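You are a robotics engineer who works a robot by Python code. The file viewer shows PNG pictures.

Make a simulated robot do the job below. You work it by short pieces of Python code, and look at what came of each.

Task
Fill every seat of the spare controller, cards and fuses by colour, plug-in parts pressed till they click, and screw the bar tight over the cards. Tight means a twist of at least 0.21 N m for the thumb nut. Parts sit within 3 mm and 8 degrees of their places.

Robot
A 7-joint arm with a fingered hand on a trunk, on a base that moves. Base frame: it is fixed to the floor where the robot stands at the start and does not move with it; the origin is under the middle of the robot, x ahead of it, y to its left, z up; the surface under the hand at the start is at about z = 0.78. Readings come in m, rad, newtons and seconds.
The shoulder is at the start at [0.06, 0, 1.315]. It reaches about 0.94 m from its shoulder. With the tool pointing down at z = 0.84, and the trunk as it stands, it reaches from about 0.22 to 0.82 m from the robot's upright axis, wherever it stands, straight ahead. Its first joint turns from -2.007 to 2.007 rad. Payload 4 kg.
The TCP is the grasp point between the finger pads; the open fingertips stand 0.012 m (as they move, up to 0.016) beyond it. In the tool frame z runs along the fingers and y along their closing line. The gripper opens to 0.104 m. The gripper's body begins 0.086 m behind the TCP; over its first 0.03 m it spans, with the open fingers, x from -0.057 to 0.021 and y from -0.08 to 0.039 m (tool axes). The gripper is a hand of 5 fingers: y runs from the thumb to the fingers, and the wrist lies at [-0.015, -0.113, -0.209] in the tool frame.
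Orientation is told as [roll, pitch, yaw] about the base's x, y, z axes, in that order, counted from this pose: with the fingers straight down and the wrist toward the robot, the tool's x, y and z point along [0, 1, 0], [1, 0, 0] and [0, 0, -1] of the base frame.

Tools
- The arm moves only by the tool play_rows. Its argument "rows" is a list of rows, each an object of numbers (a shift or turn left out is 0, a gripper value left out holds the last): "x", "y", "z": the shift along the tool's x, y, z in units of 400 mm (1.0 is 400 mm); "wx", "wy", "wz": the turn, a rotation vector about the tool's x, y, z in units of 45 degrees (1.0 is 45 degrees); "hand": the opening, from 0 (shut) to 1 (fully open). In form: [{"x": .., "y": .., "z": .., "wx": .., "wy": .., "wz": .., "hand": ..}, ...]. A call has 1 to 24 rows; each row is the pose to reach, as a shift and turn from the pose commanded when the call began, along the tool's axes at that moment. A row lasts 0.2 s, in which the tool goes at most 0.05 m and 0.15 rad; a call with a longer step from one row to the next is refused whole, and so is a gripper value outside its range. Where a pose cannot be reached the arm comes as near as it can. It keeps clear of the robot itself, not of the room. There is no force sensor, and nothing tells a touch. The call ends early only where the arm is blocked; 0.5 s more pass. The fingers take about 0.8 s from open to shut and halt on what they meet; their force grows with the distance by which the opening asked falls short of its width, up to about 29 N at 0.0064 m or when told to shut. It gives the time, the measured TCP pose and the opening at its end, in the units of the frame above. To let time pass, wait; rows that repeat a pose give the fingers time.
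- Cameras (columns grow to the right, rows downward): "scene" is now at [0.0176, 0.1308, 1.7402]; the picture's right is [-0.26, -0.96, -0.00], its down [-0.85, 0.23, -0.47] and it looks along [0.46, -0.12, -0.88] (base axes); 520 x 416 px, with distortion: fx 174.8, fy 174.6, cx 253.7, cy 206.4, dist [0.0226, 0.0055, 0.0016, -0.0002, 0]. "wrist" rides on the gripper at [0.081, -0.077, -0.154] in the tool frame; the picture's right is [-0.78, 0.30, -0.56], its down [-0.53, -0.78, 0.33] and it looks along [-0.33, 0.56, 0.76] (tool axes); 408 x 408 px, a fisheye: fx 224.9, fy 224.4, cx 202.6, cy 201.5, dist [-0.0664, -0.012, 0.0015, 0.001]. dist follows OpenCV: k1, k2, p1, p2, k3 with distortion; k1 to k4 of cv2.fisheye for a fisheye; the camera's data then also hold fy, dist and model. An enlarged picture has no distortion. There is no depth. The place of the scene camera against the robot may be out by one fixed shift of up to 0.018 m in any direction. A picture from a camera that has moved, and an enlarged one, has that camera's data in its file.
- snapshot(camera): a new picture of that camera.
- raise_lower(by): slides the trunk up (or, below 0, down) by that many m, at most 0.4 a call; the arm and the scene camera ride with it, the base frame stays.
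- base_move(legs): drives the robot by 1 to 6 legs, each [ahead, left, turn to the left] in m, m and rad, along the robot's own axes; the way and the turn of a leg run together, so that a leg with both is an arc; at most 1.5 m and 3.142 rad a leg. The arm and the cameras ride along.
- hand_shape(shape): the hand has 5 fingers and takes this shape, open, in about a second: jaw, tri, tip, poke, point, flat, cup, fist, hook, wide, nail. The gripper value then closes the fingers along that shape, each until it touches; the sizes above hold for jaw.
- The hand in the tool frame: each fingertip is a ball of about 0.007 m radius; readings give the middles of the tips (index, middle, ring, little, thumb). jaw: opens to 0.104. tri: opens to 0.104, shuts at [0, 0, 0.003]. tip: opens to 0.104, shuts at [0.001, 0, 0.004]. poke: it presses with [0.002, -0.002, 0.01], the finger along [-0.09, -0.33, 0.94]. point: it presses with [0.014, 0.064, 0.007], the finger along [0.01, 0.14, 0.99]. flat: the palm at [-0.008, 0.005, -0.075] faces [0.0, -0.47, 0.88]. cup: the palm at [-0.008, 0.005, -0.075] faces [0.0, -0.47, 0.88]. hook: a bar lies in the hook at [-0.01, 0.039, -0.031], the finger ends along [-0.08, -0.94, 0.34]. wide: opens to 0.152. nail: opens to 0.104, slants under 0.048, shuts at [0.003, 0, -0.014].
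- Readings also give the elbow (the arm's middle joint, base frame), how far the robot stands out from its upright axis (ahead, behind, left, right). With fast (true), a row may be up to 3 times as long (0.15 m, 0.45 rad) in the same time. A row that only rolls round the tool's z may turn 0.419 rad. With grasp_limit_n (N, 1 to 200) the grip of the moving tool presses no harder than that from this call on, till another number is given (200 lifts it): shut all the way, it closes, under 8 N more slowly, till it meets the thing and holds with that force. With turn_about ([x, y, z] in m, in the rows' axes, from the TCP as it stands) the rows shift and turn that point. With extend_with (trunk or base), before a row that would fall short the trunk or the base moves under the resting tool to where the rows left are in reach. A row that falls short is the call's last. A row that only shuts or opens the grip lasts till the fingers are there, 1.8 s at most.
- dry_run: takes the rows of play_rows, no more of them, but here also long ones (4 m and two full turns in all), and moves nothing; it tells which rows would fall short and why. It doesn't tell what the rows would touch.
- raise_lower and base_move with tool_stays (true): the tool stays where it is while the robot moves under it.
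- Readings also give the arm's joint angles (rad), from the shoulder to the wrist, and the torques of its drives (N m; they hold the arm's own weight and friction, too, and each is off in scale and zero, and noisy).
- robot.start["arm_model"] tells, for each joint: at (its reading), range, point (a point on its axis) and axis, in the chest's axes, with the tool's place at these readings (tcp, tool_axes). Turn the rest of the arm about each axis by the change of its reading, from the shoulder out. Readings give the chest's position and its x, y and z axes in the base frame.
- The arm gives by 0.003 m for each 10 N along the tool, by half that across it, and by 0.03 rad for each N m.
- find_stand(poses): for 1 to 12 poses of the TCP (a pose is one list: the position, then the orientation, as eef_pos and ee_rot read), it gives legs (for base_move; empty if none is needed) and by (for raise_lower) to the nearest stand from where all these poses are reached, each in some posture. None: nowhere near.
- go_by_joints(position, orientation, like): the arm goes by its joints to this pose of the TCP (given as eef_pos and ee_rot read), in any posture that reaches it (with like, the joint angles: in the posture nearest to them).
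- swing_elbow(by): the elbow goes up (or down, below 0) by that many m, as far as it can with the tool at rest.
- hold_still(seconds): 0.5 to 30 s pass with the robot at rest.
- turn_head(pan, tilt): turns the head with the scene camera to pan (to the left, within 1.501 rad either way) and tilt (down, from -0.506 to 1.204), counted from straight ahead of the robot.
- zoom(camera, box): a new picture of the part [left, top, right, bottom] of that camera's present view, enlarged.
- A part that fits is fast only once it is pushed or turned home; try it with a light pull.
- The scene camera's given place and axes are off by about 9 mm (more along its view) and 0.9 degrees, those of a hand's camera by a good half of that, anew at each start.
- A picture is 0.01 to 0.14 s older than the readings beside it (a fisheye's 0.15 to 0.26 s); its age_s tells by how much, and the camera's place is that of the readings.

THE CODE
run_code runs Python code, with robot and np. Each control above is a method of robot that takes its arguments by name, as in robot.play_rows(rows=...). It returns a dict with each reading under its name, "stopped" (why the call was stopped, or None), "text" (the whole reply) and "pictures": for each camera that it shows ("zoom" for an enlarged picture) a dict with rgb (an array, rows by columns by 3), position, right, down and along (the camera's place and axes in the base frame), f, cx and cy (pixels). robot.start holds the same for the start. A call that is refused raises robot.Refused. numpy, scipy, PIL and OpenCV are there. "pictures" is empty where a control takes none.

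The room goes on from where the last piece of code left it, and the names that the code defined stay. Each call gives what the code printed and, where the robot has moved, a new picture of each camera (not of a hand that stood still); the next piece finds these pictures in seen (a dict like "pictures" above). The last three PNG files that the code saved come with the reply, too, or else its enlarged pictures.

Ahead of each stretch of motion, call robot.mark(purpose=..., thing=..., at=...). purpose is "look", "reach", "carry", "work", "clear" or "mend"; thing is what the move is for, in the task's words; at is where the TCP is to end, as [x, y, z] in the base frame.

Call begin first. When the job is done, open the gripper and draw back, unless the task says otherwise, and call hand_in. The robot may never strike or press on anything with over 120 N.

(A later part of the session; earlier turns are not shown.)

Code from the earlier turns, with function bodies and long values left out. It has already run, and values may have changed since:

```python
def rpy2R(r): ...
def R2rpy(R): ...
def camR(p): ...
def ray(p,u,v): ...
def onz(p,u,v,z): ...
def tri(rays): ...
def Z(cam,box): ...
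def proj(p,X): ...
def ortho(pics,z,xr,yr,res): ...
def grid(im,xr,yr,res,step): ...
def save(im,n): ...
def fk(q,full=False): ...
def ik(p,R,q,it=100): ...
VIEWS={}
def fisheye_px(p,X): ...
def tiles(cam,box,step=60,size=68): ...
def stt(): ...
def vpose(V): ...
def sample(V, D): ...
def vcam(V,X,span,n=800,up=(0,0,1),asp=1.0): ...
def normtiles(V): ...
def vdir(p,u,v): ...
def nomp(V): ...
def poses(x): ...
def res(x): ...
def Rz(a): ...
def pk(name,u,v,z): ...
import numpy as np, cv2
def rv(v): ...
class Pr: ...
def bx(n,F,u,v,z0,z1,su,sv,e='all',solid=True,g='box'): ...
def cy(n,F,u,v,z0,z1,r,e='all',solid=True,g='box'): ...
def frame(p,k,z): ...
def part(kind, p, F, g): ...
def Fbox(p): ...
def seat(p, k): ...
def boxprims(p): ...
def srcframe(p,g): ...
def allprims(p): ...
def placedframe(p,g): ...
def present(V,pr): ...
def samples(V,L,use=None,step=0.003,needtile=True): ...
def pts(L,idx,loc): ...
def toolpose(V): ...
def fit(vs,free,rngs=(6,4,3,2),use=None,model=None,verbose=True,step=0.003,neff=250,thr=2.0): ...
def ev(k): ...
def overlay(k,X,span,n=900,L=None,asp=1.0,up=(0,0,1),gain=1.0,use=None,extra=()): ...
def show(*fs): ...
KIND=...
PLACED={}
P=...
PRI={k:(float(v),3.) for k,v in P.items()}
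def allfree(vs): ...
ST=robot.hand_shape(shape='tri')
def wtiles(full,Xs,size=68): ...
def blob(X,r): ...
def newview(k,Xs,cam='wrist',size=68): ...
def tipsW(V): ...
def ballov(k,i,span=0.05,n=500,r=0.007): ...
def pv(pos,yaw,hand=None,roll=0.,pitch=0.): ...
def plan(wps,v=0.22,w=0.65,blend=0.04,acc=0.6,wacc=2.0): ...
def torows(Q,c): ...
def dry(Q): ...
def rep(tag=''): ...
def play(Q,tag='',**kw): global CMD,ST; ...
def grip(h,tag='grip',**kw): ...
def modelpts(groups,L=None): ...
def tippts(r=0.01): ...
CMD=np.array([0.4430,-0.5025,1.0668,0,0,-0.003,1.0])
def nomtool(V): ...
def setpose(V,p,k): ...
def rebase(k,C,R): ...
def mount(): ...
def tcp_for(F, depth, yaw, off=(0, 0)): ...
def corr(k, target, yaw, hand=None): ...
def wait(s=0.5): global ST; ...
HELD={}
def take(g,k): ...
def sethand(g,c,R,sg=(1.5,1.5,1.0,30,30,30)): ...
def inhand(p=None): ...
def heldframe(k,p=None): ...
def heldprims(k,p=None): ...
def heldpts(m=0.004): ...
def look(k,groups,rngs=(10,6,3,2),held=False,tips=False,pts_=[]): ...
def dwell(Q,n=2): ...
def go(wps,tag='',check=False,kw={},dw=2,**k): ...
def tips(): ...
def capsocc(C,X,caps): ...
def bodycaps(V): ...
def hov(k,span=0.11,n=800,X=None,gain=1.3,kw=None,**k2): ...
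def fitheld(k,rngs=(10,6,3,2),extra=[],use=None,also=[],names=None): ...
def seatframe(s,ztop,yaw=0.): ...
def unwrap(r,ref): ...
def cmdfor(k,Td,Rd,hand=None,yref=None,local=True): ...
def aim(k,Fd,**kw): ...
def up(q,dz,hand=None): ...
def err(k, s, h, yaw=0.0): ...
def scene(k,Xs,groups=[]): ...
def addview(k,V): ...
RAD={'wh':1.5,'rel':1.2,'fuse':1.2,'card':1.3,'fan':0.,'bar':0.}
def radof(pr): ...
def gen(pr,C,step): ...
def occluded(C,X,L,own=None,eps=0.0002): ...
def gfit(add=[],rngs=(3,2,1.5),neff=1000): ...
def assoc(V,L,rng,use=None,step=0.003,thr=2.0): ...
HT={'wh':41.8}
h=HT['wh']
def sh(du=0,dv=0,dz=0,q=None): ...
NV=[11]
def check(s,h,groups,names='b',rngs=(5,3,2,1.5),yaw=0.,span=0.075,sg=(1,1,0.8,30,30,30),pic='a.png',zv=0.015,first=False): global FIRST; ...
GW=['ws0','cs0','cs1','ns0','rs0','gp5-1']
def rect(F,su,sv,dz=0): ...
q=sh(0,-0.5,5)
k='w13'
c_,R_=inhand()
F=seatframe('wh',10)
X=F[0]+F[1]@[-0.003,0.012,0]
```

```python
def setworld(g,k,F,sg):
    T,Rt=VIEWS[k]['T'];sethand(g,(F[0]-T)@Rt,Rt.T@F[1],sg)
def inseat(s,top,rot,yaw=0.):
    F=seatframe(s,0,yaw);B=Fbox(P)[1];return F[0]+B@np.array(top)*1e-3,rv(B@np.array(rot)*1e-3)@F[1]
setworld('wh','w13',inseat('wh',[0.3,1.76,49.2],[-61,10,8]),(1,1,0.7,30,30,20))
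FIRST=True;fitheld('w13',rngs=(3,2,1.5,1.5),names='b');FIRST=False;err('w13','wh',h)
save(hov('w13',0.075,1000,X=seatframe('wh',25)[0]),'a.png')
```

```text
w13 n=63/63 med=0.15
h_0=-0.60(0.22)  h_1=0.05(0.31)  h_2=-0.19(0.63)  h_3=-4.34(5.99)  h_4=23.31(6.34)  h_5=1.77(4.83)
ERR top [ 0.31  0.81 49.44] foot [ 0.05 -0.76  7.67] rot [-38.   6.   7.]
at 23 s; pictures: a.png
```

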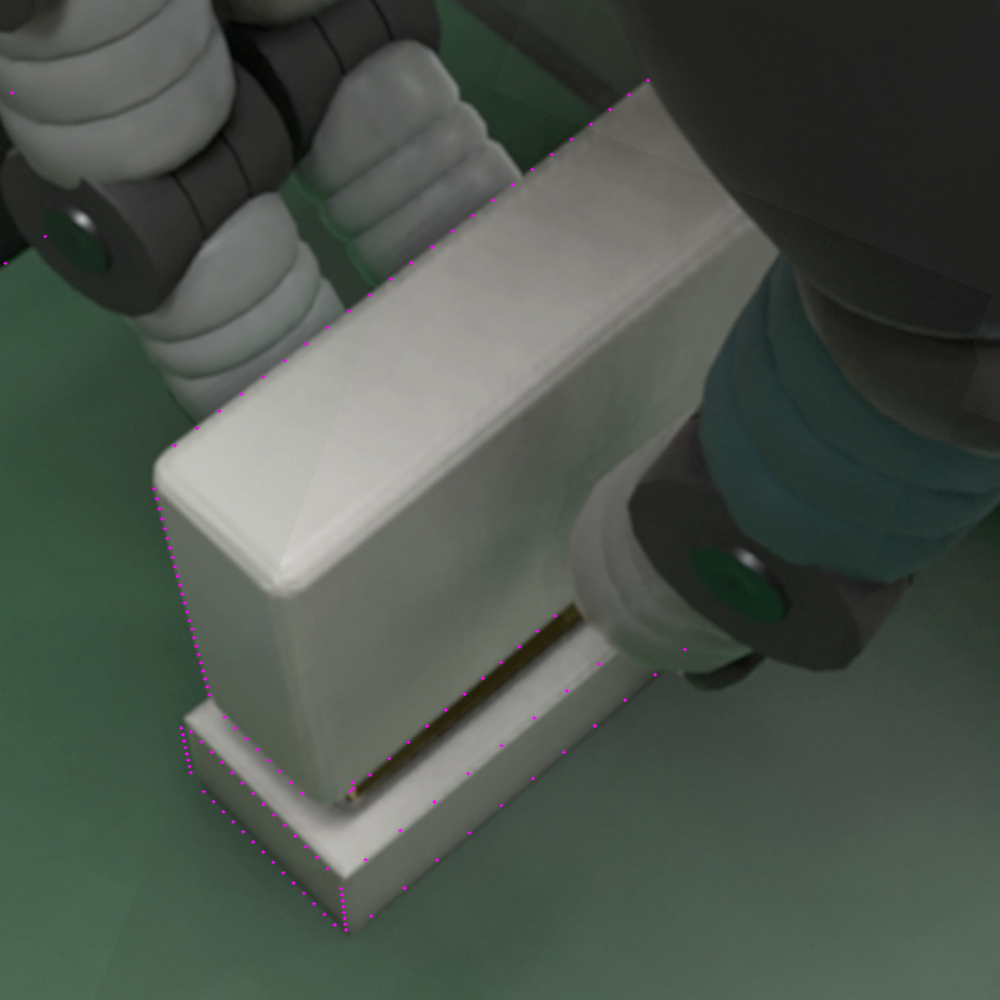

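```python
robot.mark(purpose='work',thing='white plug',at=list(seatframe('wh',32)[0]))
q=up(CMD,0,0.0);play([q,q,q],'regrip',grasp_limit_n=16);tips()
play([sh(0,-0.5,-2),sh(0,-1,-4),sh(0,-1,-6),sh(0,-1,-7)],'press7');tips()
```

```text
regrip t=24.1 pos [ 0.5268 -0.1722  0.8341] d(mm) [ 0.4  0.7 -0.7] drot [-2.  4.  1.] gap 0.01 stop None 
   q [ 0.48  1.46  0.23  2.08 -0.23 -0.95 -0.48] tau [  0.36 -13.96   2.99   2.43  -0.39  -0.82  -0.19]
   tips [[7.8, 12.2, 3.4], [-8.9, 12.4, 4.1], [-0.3, -11.7, 3.4]] gap 0.01 t 24.1
press7 t=25.4 pos [ 0.5264 -0.1728  0.8319] d(mm) [-0.2  1.1  4.1] drot [-2.  1.  5.] gap 0.0101 stop None 
   q [ 0.48  1.47  0.23  2.07 -0.24 -0.94 -0.48] tau [  0.19 -11.66   0.26   1.14   0.3   -0.06  -0.33]
   tips [[7.8, 12.2, 3.4], [-8.9, 12.4, 4.1], [-0.1, -12.0, 2.3]] gap 0.0101 t 25.4
at 25 s; pictures: scene, wrist
```

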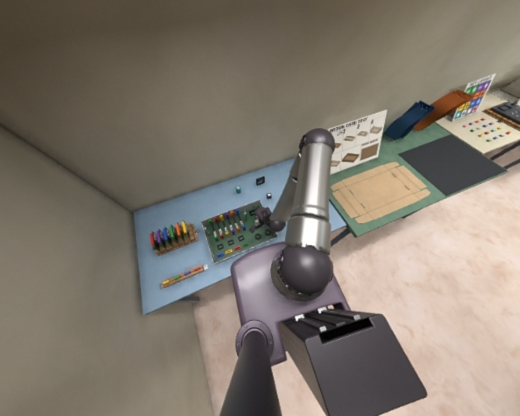

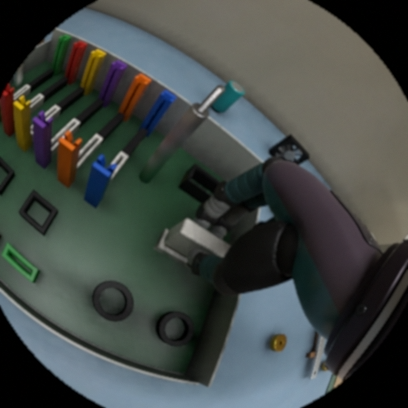

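```python
play(dwell([sh(0,0,-2),sh(0,0,-4),sh(0,0,-5)],2),'press12');tips()
k='w14';NV[0]=15
V=look(k,GW,held=True,rngs=(8,5,3,2));print(V['T'][0],VIEWS['w13']['T'][0])
setworld('wh',k,inseat('wh',[0.2,-0.3,44.5],[0,0,5]),(1,1,2,30,30,20))
FIRST=True;fitheld(k,rngs=(6,4,3,2,1.5,1.5),names='b');FIRST=False;err(k,'wh',h)
save(hov(k,0.075,1000,X=seatframe('wh',25)[0]),'a.png')
```

```text
press12 t=26.5 pos [ 0.5262 -0.1725  0.8278] d(mm) [-0.4  1.4  5. ] drot [-2.  1.  3.] gap 0.0105 stop None 
   q [ 0.48  1.48  0.23  2.06 -0.24 -0.95 -0.48] tau [  0.19 -10.85   0.4    1.23   0.09   0.09  -0.31]
   tips [[7.8, 12.2, 3.4], [-8.9, 12.4, 4.1], [-0.1, -12.0, 2.3]] gap 0.0105 t 26.5
w14 n=438/456 med=0.46
w14_e0=0.93(0.05)  w14_e1=-0.35(0.04)  w14_e2=-0.00(0.10)  w14_e3=0.06(0.91)  w14_e4=-0.66(0.92)  w14_e5=-0.84(0.43)
[ 0.5275 -0.1731  0.8277] [ 0.5267 -0.1732  0.8348]
w14 n=61/62 med=0.17
h_0=0.35(0.39)  h_1=0.20(0.57)  h_2=-0.21(1.18)  h_3=19.59(9.69)  h_4=-25.80(6.86)  h_5=12.90(5.34)
ERR top [ 0.72  0.51 44.74] foot [-0.09 -0.57  2.96] rot [-26.  19.  -8.]
at 27 s; pictures: scene, wrist, a.png
```

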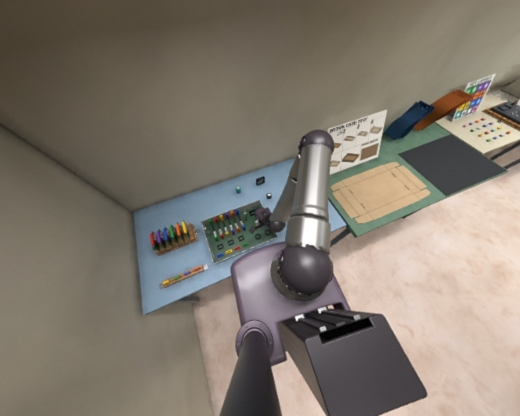

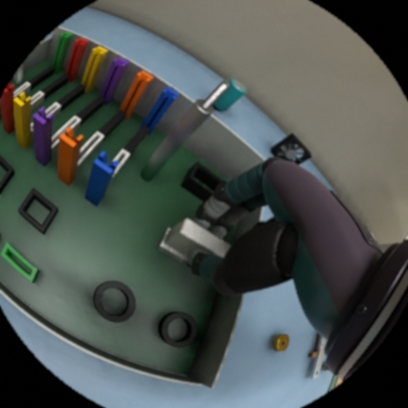

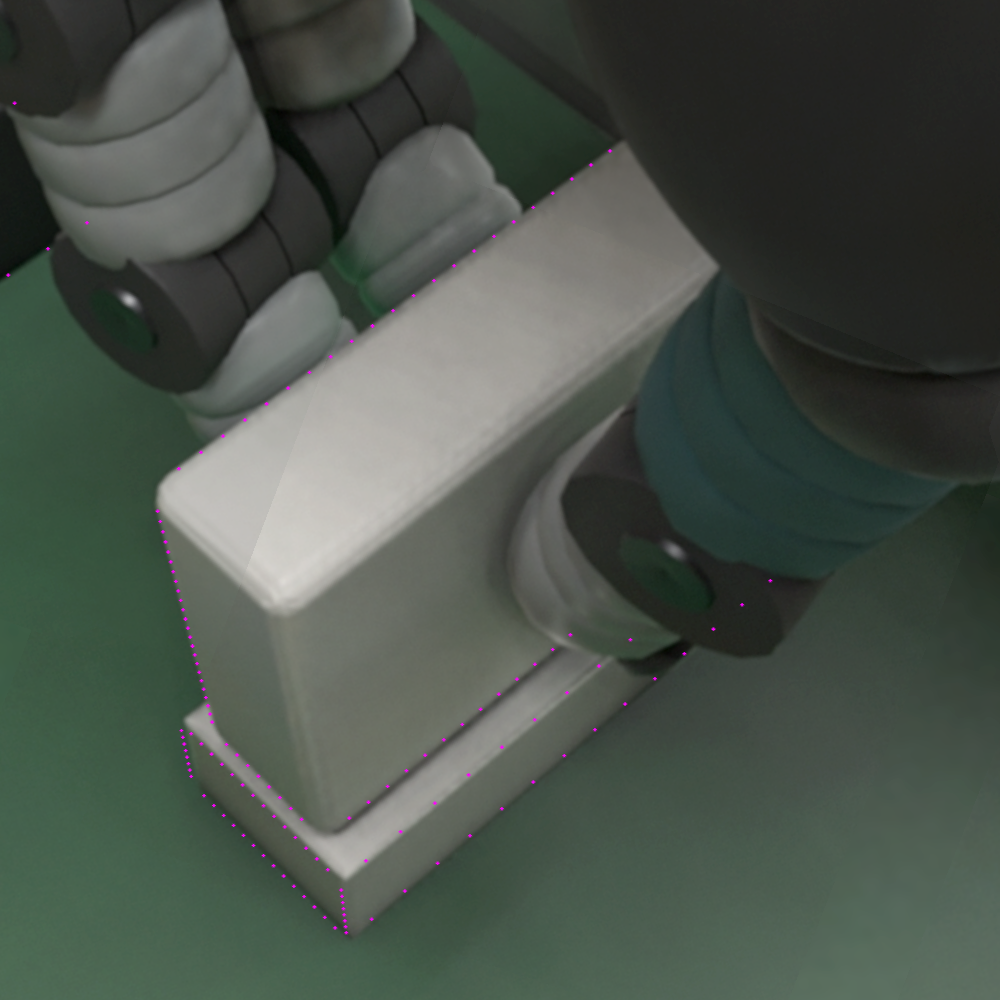

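```python
play(dwell([sh(0,0,-1.5),sh(0,0,-3)],2),'press15');tips()
k='w15';NV[0]=16
V=look(k,GW,held=True,rngs=(8,5,3,2));print(V['T'][0],VIEWS['w14']['T'][0])
setworld('wh',k,inseat('wh',[0.5,0,44.],[-10,10,0]),(1,1,2,30,30,20))
FIRST=True;fitheld(k,rngs=(4,3,2,1.5,1.5),names='b');FIRST=False;err(k,'wh',h)
X=seatframe('wh',12)[0]+Fbox(P)[1]@[0,0.012,0]
save(np.hstack([overlay(j,X,0.05,700,L=[],gain=1.3) for j in ('w14','w15')]),'a.png')
```

```text
press15 t=27.4 pos [ 0.5259 -0.1723  0.8267] d(mm) [-0.7  1.6  6.9] drot [-1. -1.  2.] gap 0.0106 stop None 
   q [ 0.48  1.48  0.22  2.06 -0.24 -0.95 -0.48] tau [ 0.04 -9.95 -0.21  1.08  0.25  0.61 -0.35]
   tips [[7.8, 12.2, 3.4], [-7.9, 10.2, 3.1], [-0.1, -12.0, 2.3]] gap 0.0106 t 27.4
w15 n=402/424 med=0.48
w15_e0=0.84(0.05)  w15_e1=-1.29(0.04)  w15_e2=-0.20(0.10)  w15_e3=-0.12(0.93)  w15_e4=0.65(0.93)  w15_e5=-1.10(0.43)
[ 0.5274 -0.1737  0.8265] [ 0.5275 -0.1731  0.8277]
w15 n=60/62 med=0.10
h_0=-0.34(0.38)  h_1=-0.13(0.56)  h_2=0.12(1.17)  h_3=-7.47(9.46)  h_4=10.14(7.07)  h_5=0.88(5.22)
ERR top [ 0.26 -0.52 43.87] foot [ 0.14 -0.5   2.07] rot [ 0.  3. -1.]
at 27 s; pictures: scene, wrist, a.png
```

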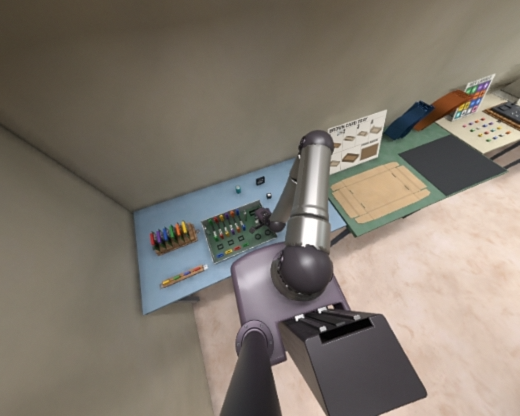

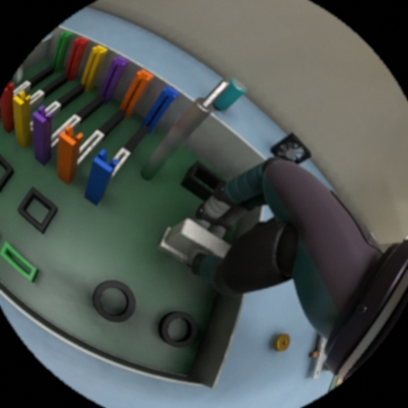

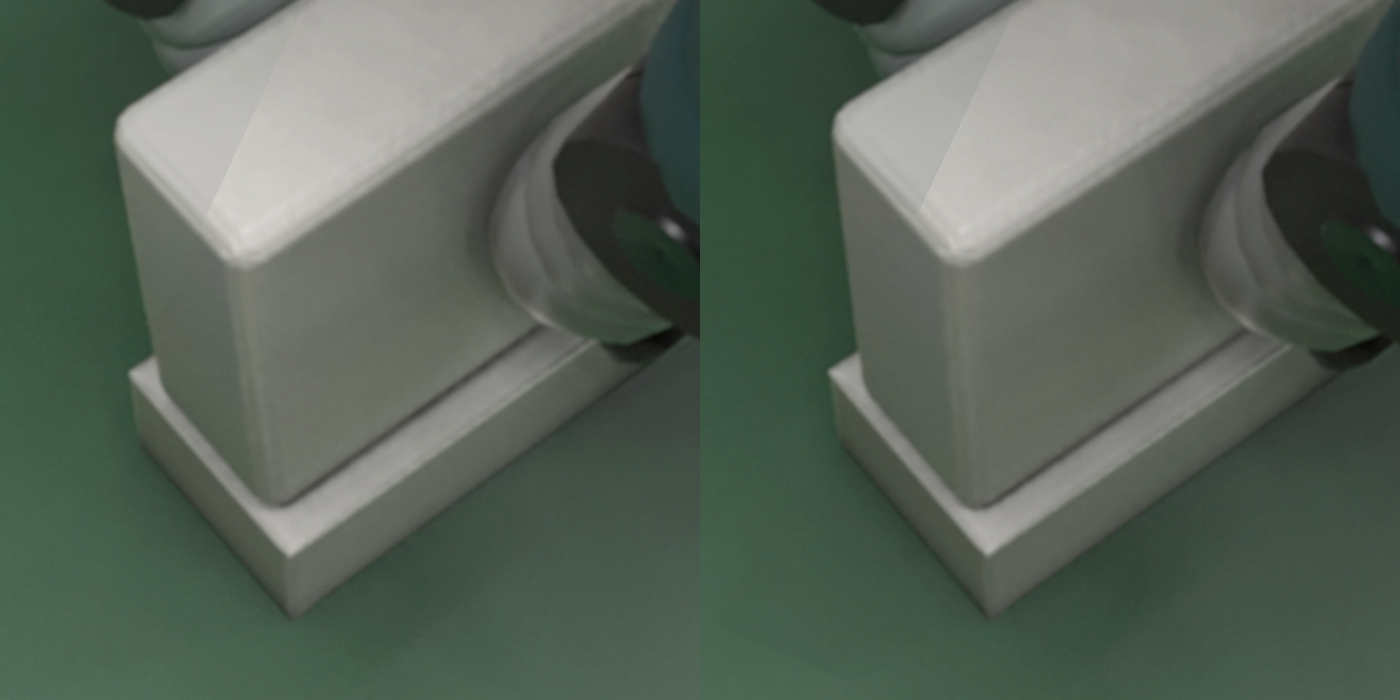

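```python
play(dwell([sh(0,0,3),sh(0,0,6.5),sh(0,0,9.5)],1),'pull');tips()
k='w16';NV[0]=17
V=look(k,GW,held=True,rngs=(8,5,3,2));print(V['T'][0],VIEWS['w15']['T'][0])
setworld('wh',k,inseat('wh',[0.2,-0.5,43.9],[0,0,0]),(1,1,2,30,30,20))
FIRST=True;fitheld(k,rngs=(4,3,2,1.5,1.5),names='b');FIRST=False;err(k,'wh',h)
save(np.hstack([overlay(j,X,0.05,700,L=[],gain=1.3) for j in ('w15','w16')]),'a.png')
```

```text
pull t=28.8 pos [ 0.5269 -0.1723  0.8275] d(mm) [ 0.3  1.6 -1.8] drot [-1.  0.  1.] gap 0.0101 stop None 
   q [ 0.48  1.48  0.22  2.07 -0.24 -0.95 -0.48] tau [ -0.09 -15.57   4.75   3.93  -0.76  -1.14  -0.16]
   tips [[7.8, 12.2, 3.4], [-7.4, 12.2, 3.6], [0.1, -12.4, 2.5]] gap 0.0101 t 28.8
w16 n=427/449 med=0.40
w16_e0=0.14(0.05)  w16_e1=-1.45(0.04)  w16_e2=0.41(0.10)  w16_e3=0.10(0.91)  w16_e4=-0.27(0.92)  w16_e5=-0.27(0.43)
[ 0.5273 -0.1737  0.8283] [ 0.5274 -0.1737  0.8265]
w16 n=61/62 med=0.13
h_0=-0.09(0.39)  h_1=-0.05(0.57)  h_2=0.13(1.17)  h_3=0.37(9.26)  h_4=1.35(7.02)  h_5=-0.92(5.29)
ERR top [ 0.16 -0.61 43.77] foot [ 0.14 -0.55  1.97] rot [1. 0. 1.]
at 29 s; pictures: scene, wrist, a.png
```

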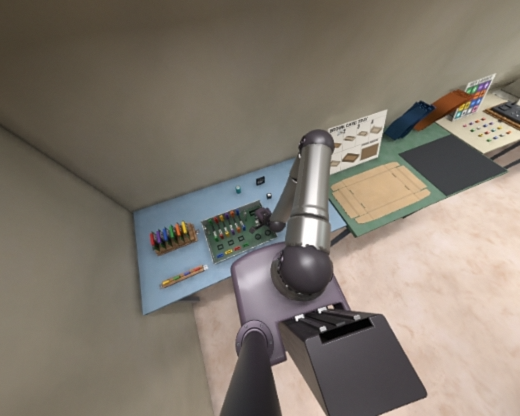

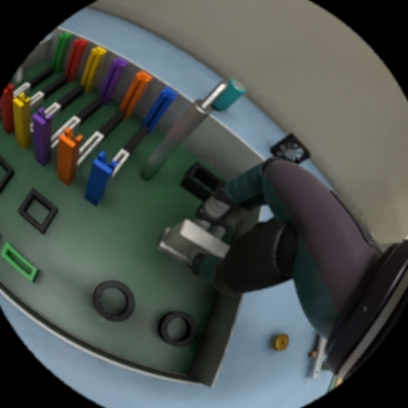

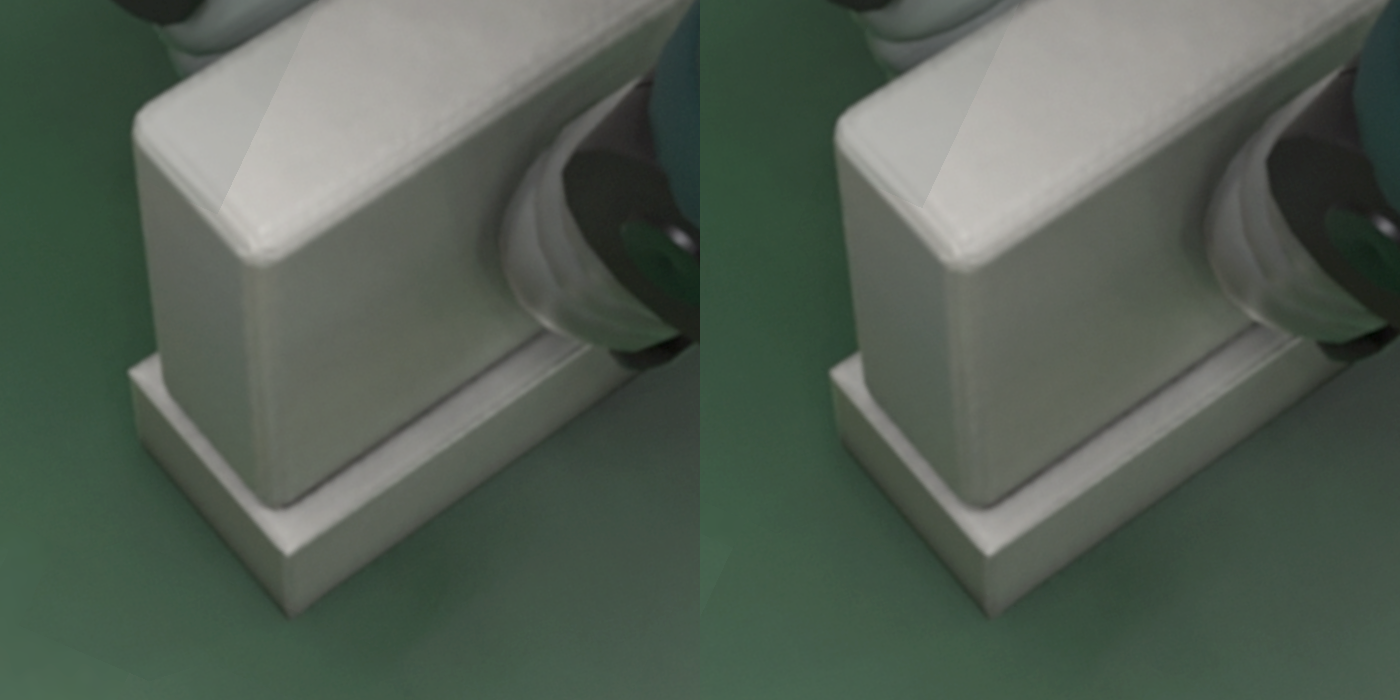

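```python
src7=r'''
def placed(g,s,top,yaw=0.):
    u,v=seat(P,s);PLACED[g]=(u,v,top,Rz(yaw))
OFFC=np.array([0.0003,-0.0008,0.])
def pickcmd(g,depth,yaw,hand,off=(0,0.0008)):
    F=srcframe(P,g);return pv(tcp_for(F,depth,yaw,off)+OFFC,yaw,hand)
def newk():
    k='w%d'%NV[0];NV[0]+=1;return k
def atpick(g,groups,free=None,span=0.11,pic='a.png'):
    k=newk();V=newview(k,modelpts(groups+[g]))
    for i in range(6): PRI[k+'_e%d'%i]=(0.,1.0 if i<3 else 1.5)
    fit([k],ev(k),rngs=(14,8,4,2,1.5),step=0.002);show(*ev(k))
    F=srcframe(P,g);T,Rt=V['T']
    print(k,'part top in tool',np.round((F[0]-T)@Rt*1e3,1),'yaw err',np.round(((R2rpy(Rt)[2]-np.arctan2(F[1][1,0],F[1][0,0])+np.pi/4)%(np.pi/2)-np.pi/4),3),'true-cmd',np.round((T-CMD[:3])*1e3,1))
    if pic: save(overlay(k,F[0]-[0,0,0.02],span,800,gain=1.4),pic)
    return k
'''
open('lib7.py','w').write(src7); exec(src7)
placed('wh','wh',43.8)
robot.mark(purpose='clear',thing='white plug',at=list(CMD[:3]+[0,0,0.06]))
play([up(CMD,-0.001,0.2),up(CMD,-0.001,0.28)],'open')
q=pickcmd('fan',0.011,P['fana']*1e-3,0.32)
robot.mark(purpose='reach',thing='fan',at=list(q[:3]))
a=up(CMD,0,0.3);a[2]=0.895;b=q.copy();b[2]=0.895
go([a,b,q],'to fan',v=[0.15,0.24,0.1],blend=0.03,check=True)
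k=atpick('fan',['cap1','rel1','rel2','ns0'])
```

```text
open t=31.1 pos [ 0.5264 -0.1723  0.8278] d(mm) [-0.2  1.6 -0.5] drot [-1.  0.  2.] gap 0.0292 stop None 
   q [ 0.48  1.48  0.22  2.07 -0.24 -0.95 -0.48] tau [  0.45 -13.37   2.49   2.1   -0.48  -0.77  -0.17]
dry: every row is in reach
fingertips at the last pose, as now bent (base frame): [[0.826, -0.25, 0.828], [0.828, -0.266, 0.828], [0.802, -0.287, 0.887], [0.802, -0.298, 0.894], [0.782, -0.265, 0.829]]
to fan t=33.9 pos [ 0.8059 -0.2618  0.833 ] d(mm) [0.4 0.8 1.3] drot [ 4. -1.  2.] gap 0.0323 stop None 
   q [ 0.48  1.52  0.39  1.16 -0.31 -0.06 -0.4 ] tau [ -0.15 -19.21   4.05  -5.57  -0.01  -0.82  -0.2 ]
w17 n=380/407 med=0.75
w17_e0=0.04(0.05)  w17_e1=-2.21(0.06)  w17_e2=1.02(0.10)  w17_e3=-1.09(0.59)  w17_e4=0.67(1.03)  w17_e5=0.42(0.26)
w17 part top in tool [ 2.3 -1.4 -5.1] yaw err 0.003 true-cmd [ 0.6 -1.4  2.4]
at 34 s; pictures: scene, wrist, a.png
```

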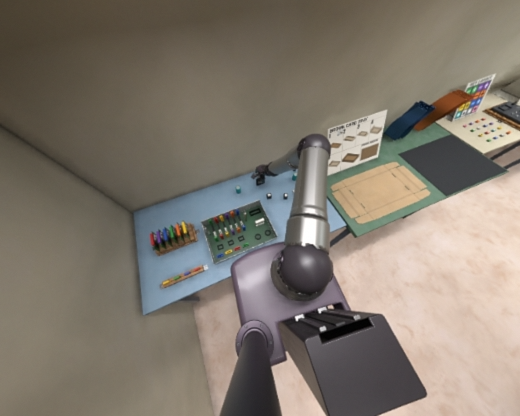

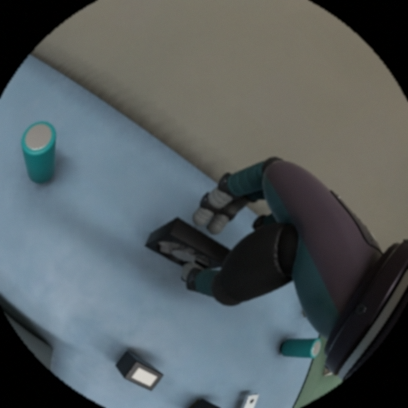

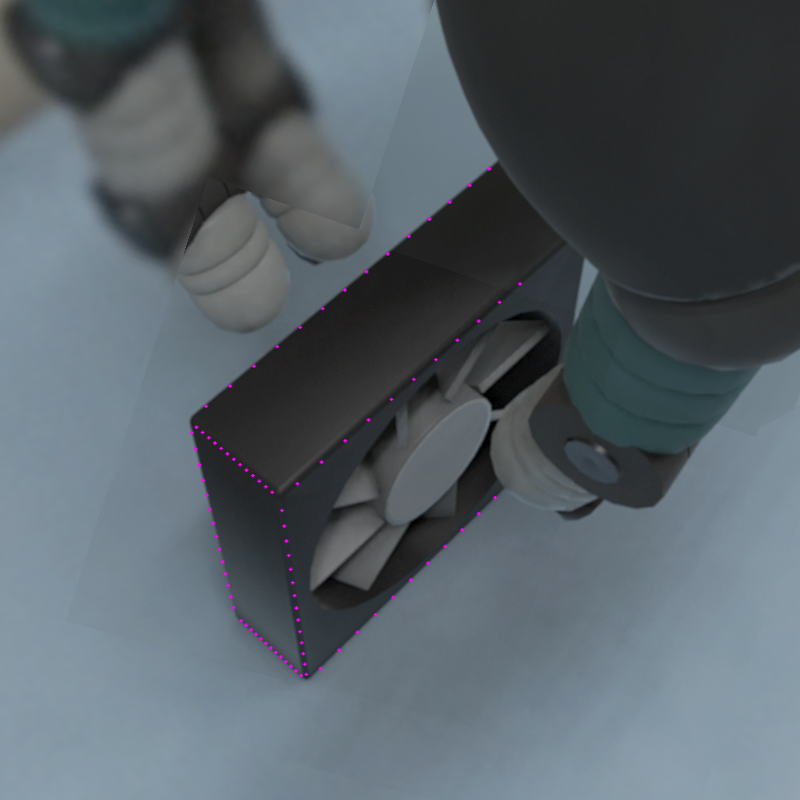

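```python
RAD['fan']=0.7
for i in range(6): PRI['w17_e%d'%i]=(0.,1.0 if i<3 else 1.5)
gfit(['w17','w13'],rngs=(3,2,1.5));show('fan_u','fan_v','fan_h','fanx','fany','fana','tz','bz','hew0','hew1','cap_r','cap_h','cap_hb','rel_u','rel_v','rel_h','rel_hb','ns_u','ns_v','ws_v');show(*ev('w17'))
def intool(g,k):
    F=srcframe(P,g);T,Rt=VIEWS[k]['T'];return (F[0]-T)@Rt
def close(g,k,want,force=16,tol=0.0008,dyaw=0.):
    c=intool(g,k);d=c-np.array(want)*1e-3;d[np.abs(d)<tol]=0
    q=CMD.copy();q[:3]+=VIEWS[k]['T'][1]@d;q[5]+=dyaw;print('shift',np.round(d*1e3,1))
    take(g,k);HELD['c']=HELD['c']-d
    rows=([q] if np.any(d) or dyaw else [])+[up(q,0,0.)]*2
    play(rows,'grip',grasp_limit_n=force);tips()
print(intool('fan','w17'))
close('fan','w17',(0,-1.5,-6.5))
def heldlook(groups,names,sg=(1.5,1.5,0.8,40,40,60),rngs=(12,8,4,2,1.5),span=0.1,pic='a.png',first=False):
    global FIRST
    k=newk();look(k,groups,held=True,rngs=(8,5,3,2));c_,R_=inhand();sethand(HELD['g'],c_,R_,sg=sg);FIRST=first
    fitheld(k,rngs=rngs,names=names);FIRST=False;print(k,'inhand',np.round(inhand()[0]*1e3,1))
    if pic: save(hov(k,span,800,gain=1.5),pic)
    return k
k=heldlook(['cap1','rel1','rel2'],'b')
```

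```text
w0 n=2234/2309 med=0.28 s0 n=3319/3351 med=0.20 w1 n=993/1011 med=0.20 s1 n=3302/3320 med=0.18 w3 n=1557/1585 med=0.28 w4 n=1248/1264 med=0.32 w5c n=383/388 med=0.26 w9 n=640/687 med=0.35 w17 n=281/285 med=0.22 w13 n=425/454 med=0.38
fan_u=15.92(0.19)  fan_v=57.49(0.16)  fan_h=57.44(0.31)  fanx=804.78(0.68)  fany=-261.41(0.70)  fana=148.31(3.48)  tz=782.03(0.62)  bz=796.31(0.56)  hew0=-1.74(0.62)  hew1=3.84(0.62)  cap_r=15.76(0.04)  cap_h=59.95(0.26)  cap_hb=51.83(0.16)  rel_u=21.66(0.10)  rel_v=27.62(0.13)  rel_h=39.70(0.25)  rel_hb=32.12(0.27)  ns_u=24.96(0.10)  ns_v=-178.02(0.23)  ws_v=-174.94(0.23)
w17_e0=0.15(0.51)  w17_e1=-1.45(0.55)  w17_e2=0.95(0.37)  w17_e3=-0.56(0.88)  w17_e4=0.68(1.16)  w17_e5=0.08(0.70)
[ 0.002  -0.0012 -0.0055]
shift [2. 0. 1.]
grip t=35.7 pos [ 0.8055 -0.2604  0.8312] d(mm) [0.3 0.2 0.5] drot [ 4. -1.  2.] gap 0.0101 stop None 
   q [ 0.47  1.52  0.39  1.16 -0.31 -0.07 -0.4 ] tau [  0.08 -19.95   4.38  -5.57  -0.09  -0.78  -0.19]
   tips [[8.5, 11.5, 4.4], [-9.0, 10.9, 3.8], [0.2, -14.3, 3.0]] gap 0.0101 t 35.7
w18 n=250/258 med=0.37
w18_e0=0.24(0.05)  w18_e1=-0.72(0.07)  w18_e2=-0.75(0.10)  w18_e3=-0.40(0.55)  w18_e4=0.66(1.06)  w18_e5=-0.05(0.22)
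w18 n=76/81 med=0.10
h_0=-1.06(0.26)  h_1=-0.55(0.40)  h_2=-0.08(0.74)  h_3=31.79(4.08)  h_4=16.74(3.35)  h_5=48.62(3.37)
w18 inhand [-1.2 -1.4 -6.6]
at 36 s; pictures: scene, wrist, a.png
```

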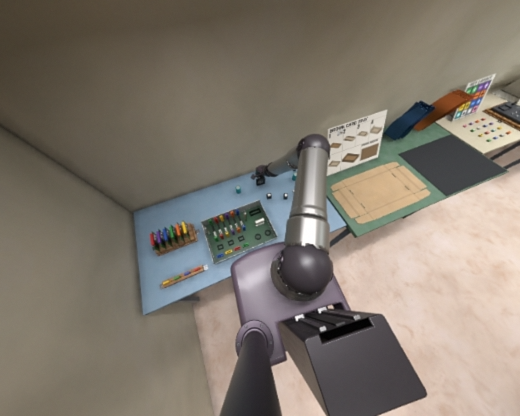

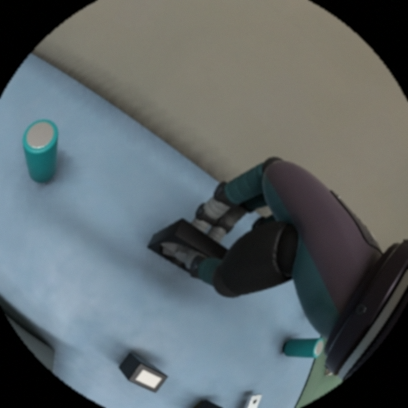

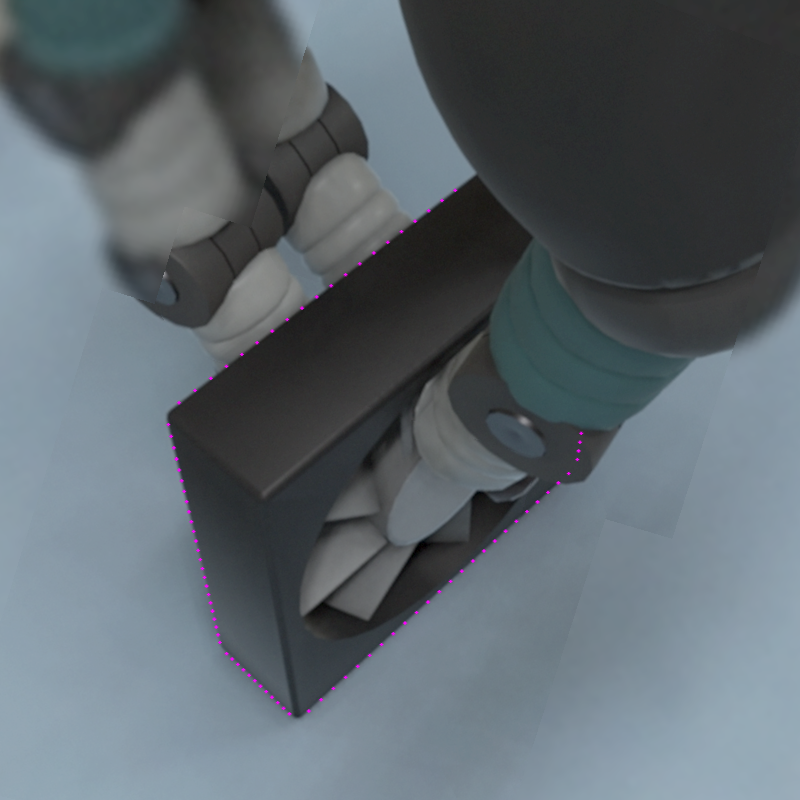

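```python
HT['fan']=P['fan_h'];h=HT['fan']
def carry(k,s,ztop,zs,yaw=0.,yref=None,v=0.24,blend=0.03,check=True,via=[]):
    robot.mark(purpose='carry',thing=NAME[KIND[HELD['g']]],at=list(seatframe(s,ztop-10)[0]))
    q=aim(k,seatframe(s,ztop,yaw),local=False,yref=yref);q[:3]+=OFFC
    a=CMD.copy();a[2]=zs;b=q.copy();b[2]=zs
    go([a]+via+[b,q],'carry',v=[0.15]+[v]*(1+len(via))+[0.1],blend=blend,check=check);tips()
NAME=dict(fan='fan',wh='white plug',cap='capacitor',rel='relay',fuse='fuse',card='card',bar='bar',nut='thumb nut')
carry(k,'fan',P['ns_h']+h+5,0.935)
GF=['ns0','cs1','cs0','rs0','gp5-1','gp51','cw5','gp41','gp4-1','st0']
k=check('fan',h,GF,rngs=(10,6,3,2,1.5),sg=(1,1,0.6,40,40,60),span=0.11,zv=0.03)
```

```text
dry: every row is in reach
fingertips at the last pose, as now bent (base frame): [[0.612, -0.154, 0.868], [0.614, -0.171, 0.869], [0.597, -0.19, 0.932], [0.597, -0.2, 0.938], [0.588, -0.167, 0.869]]
carry t=38.6 pos [ 0.6007 -0.1628  0.8727] d(mm) [-1.1  2.7  0.9] drot [ 3.  2. -0.] gap 0.01 stop None 
   q [ 0.34  1.28  0.24  2.   -0.12 -0.74 -0.41] tau [ -0.02 -14.81   2.64  -0.69  -0.32  -0.88  -0.18]
   tips [[8.2, 11.0, 3.9], [-9.0, 10.9, 3.8], [0.2, -14.3, 3.0]] gap 0.01 t 38.6
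w19 n=674/729 med=0.43
w19_e0=0.37(0.08)  w19_e1=-0.60(0.05)  w19_e2=1.40(0.13)  w19_e3=0.43(0.72)  w19_e4=0.68(0.97)  w19_e5=-0.01(0.40)
w19 n=74/81 med=0.13
h_0=-0.19(0.20)  h_1=-0.21(0.30)  h_2=-0.00(0.55)  h_3=5.90(3.49)  h_4=14.48(3.38)  h_5=-6.19(3.53)
ERR top [-0.11  1.41 84.6 ] foot [-0.58  2.47 27.16] rot [19.  8.  7.]
at 39 s; pictures: scene, wrist, a.png
```

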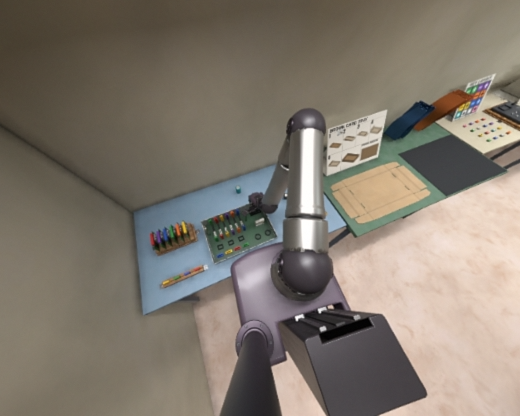

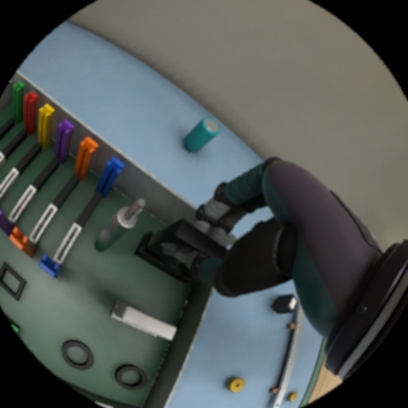

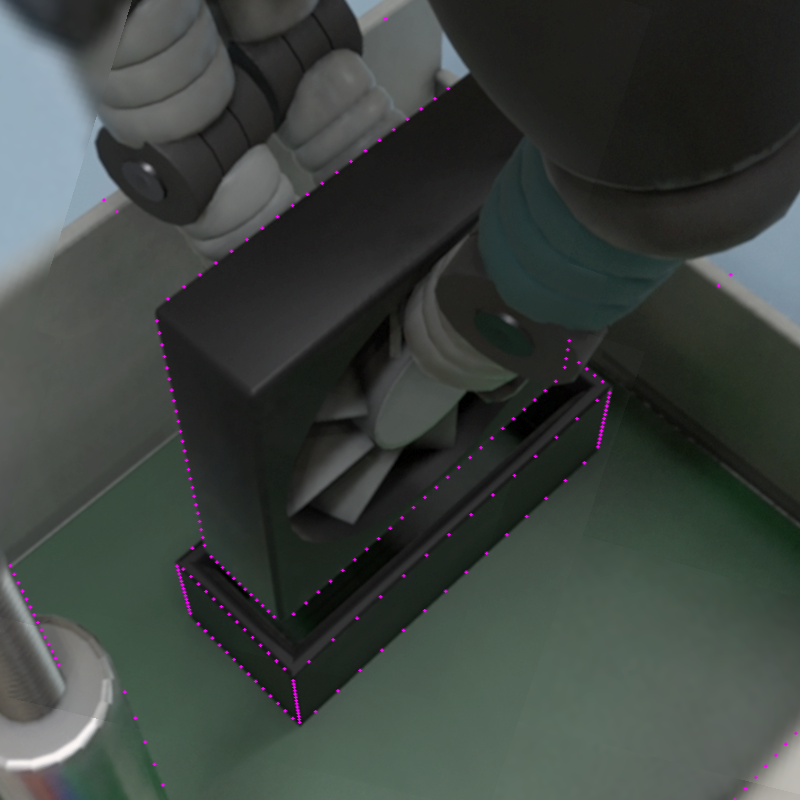

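```python
def lag(): return (ST['eef_pos'][2]-CMD[2])*1e3
def enter(k,s,h,hs,depth,yaw=0.,bias=(0,0),v=0.02):
    robot.mark(purpose='work',thing=NAME[KIND[HELD['g']]],at=list(seatframe(s,h-10)[0]))
    q1=sh(bias[0],bias[1],0,aim(k,seatframe(s,h+hs+2.5,yaw)));q2=sh(bias[0],bias[1],0,aim(k,seatframe(s,h+hs-depth,yaw)))
    l0=lag();go([q1,q2],'enter',v=[0.03,v],blend=0.001,dw=1);print('lag',round(lag()-l0,1));return l0
l0=enter(k,'fan',h,P['ns_h'],5)
k=check('fan',h,GF,rngs=(6,3,2,1.5),sg=(1,1,0.6,30,30,30),span=0.11,zv=0.03)
```

```text
enter t=39.6 pos [ 0.6015 -0.1645  0.8589] d(mm) [-0.7  2.5 -0.3] drot [-2.  1. -4.] gap 0.01 stop None 
   q [ 0.32  1.32  0.23  1.98 -0.1  -0.78 -0.43] tau [  0.5  -14.63   2.14  -0.23  -0.3   -0.83  -0.21]
lag -1.2
w20 n=576/624 med=0.43
w20_e0=1.00(0.07)  w20_e1=-0.55(0.04)  w20_e2=2.54(0.12)  w20_e3=0.53(0.67)  w20_e4=-0.55(0.92)  w20_e5=1.19(0.41)
w20 n=43/45 med=0.15
h_0=-0.55(0.29)  h_1=0.12(0.33)  h_2=-0.10(0.56)  h_3=-9.34(22.46)  h_4=11.61(16.66)  h_5=-13.85(10.77)
ERR top [ 0.92 -1.73 71.99] foot [ 1.39 -1.33 14.55] rot [ 7. -8. 13.]
at 40 s; pictures: scene, wrist, a.png
```

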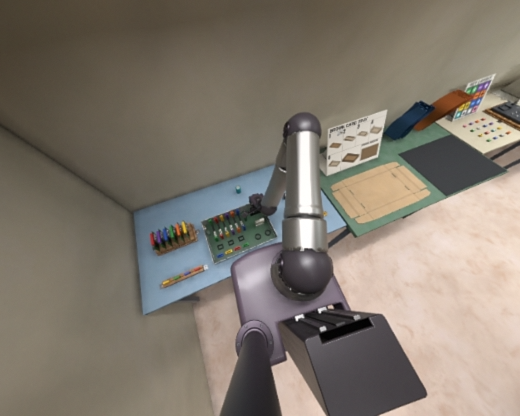

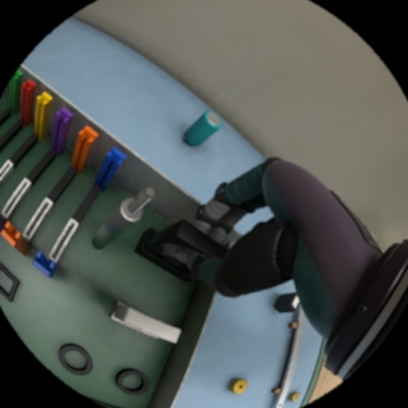

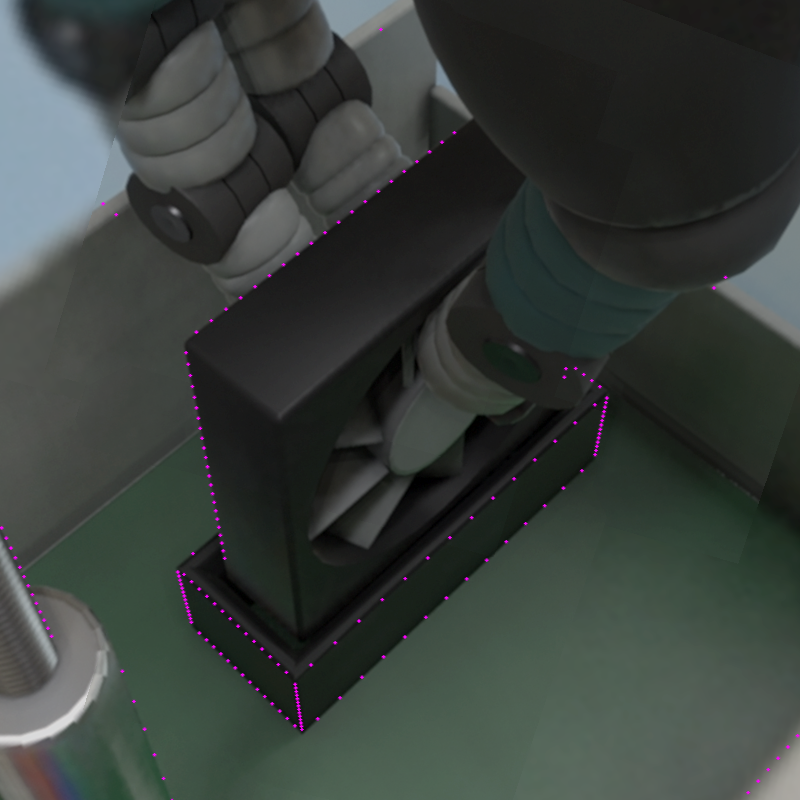

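```python
go([sh(-0.9,1.1,-3),sh(-0.9,1.1,-14.5)],'down',v=0.02,blend=0.002,dw=2);print('lag',lag()-l0);tips()
k=check('fan',h,GF,rngs=(6,3,2,1.5),sg=(1,1,0.6,30,30,30),span=0.11,zv=0.03)
```

```text
down t=40.9 pos [ 0.6012 -0.1641  0.8463] d(mm) [0.1 2.  1.6] drot [-1. -1. -4.] gap 0.01 stop None 
   q [ 0.32  1.36  0.22  1.95 -0.11 -0.8  -0.42] tau [  0.22 -14.36   2.19   0.66  -0.3   -0.65  -0.23]
lag 0.6640249362123152
   tips [[8.2, 11.0, 3.9], [-9.7, 11.5, 4.0], [-0.4, -14.0, 2.9]] gap 0.01 t 40.9
w21 n=528/593 med=0.38
w21_e0=0.76(0.06)  w21_e1=-1.06(0.03)  w21_e2=-0.20(0.11)  w21_e3=0.92(0.54)  w21_e4=-0.85(0.86)  w21_e5=-0.04(0.39)
w21 n=36/36 med=0.16
h_0=0.08(0.29)  h_1=-0.07(0.34)  h_2=0.03(0.56)  h_3=-3.62(22.72)  h_4=5.29(17.15)  h_5=2.91(11.42)
ERR top [ 0.33 -1.21 55.92] foot [ 1.07 -0.51 -1.52] rot [ 12. -13.  10.]
at 41 s; pictures: scene, wrist, a.png
```

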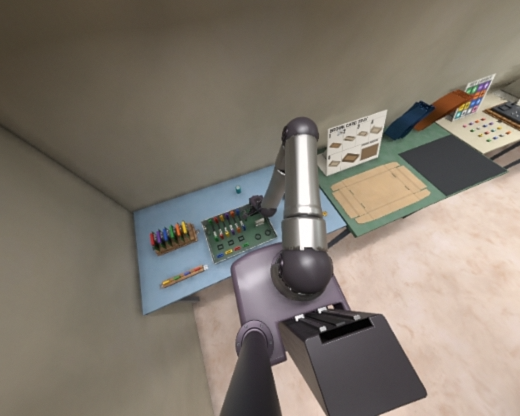

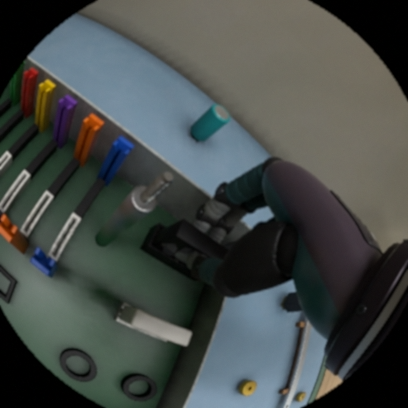

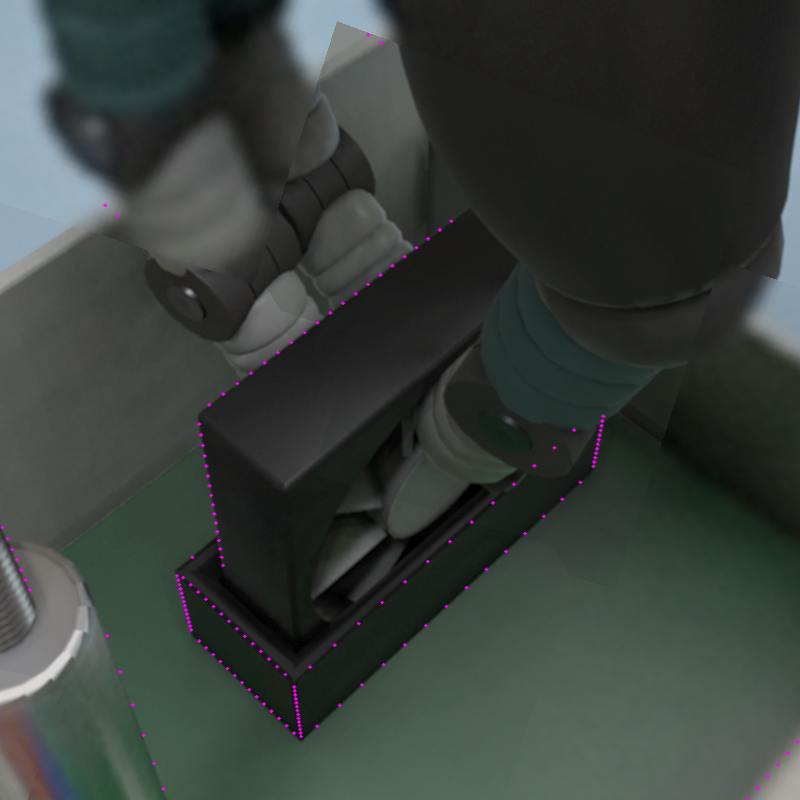

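```python
play(dwell([sh(0,0,-2),sh(0,0,-4),sh(0,0,-6)],2),'press');print('lag',lag()-l0);tips()
k=check('fan',h,GF,rngs=(6,3,2,1.5),sg=(1,1,1.5,30,30,30),span=0.11,zv=0.03);print(VIEWS[k]['T'][0],VIEWS['w21']['T'][0])
```

```text
press t=42.0 pos [ 0.6031 -0.1639  0.8433] d(mm) [2.  2.2 4.6] drot [ 1. -1. -3.] gap 0.01 stop None 
   q [ 0.32  1.37  0.22  1.94 -0.11 -0.79 -0.42] tau [  0.04 -10.73  -0.34   0.92   0.24   0.67  -0.35]
lag 3.664024936212318
   tips [[8.2, 11.0, 3.9], [-9.7, 11.5, 4.0], [-0.4, -14.0, 2.9]] gap 0.01 t 42.0
w22 n=523/583 med=0.40
w22_e0=-0.01(0.05)  w22_e1=-1.23(0.03)  w22_e2=-0.18(0.11)  w22_e3=0.68(0.54)  w22_e4=-1.74(0.87)  w22_e5=0.90(0.39)
w22 n=35/35 med=0.16
h_0=-0.29(0.42)  h_1=0.37(0.60)  h_2=-0.72(1.06)  h_3=14.38(23.63)  h_4=-10.96(17.11)  h_5=6.28(11.57)
ERR top [ 1.73 -1.48 54.52] foot [ 1.85 -1.44 -2.93] rot [ 1. -2.  2.]
[ 0.6031 -0.165   0.8434] [ 0.6021 -0.165   0.8456]
at 42 s; pictures: scene, wrist, a.png
```

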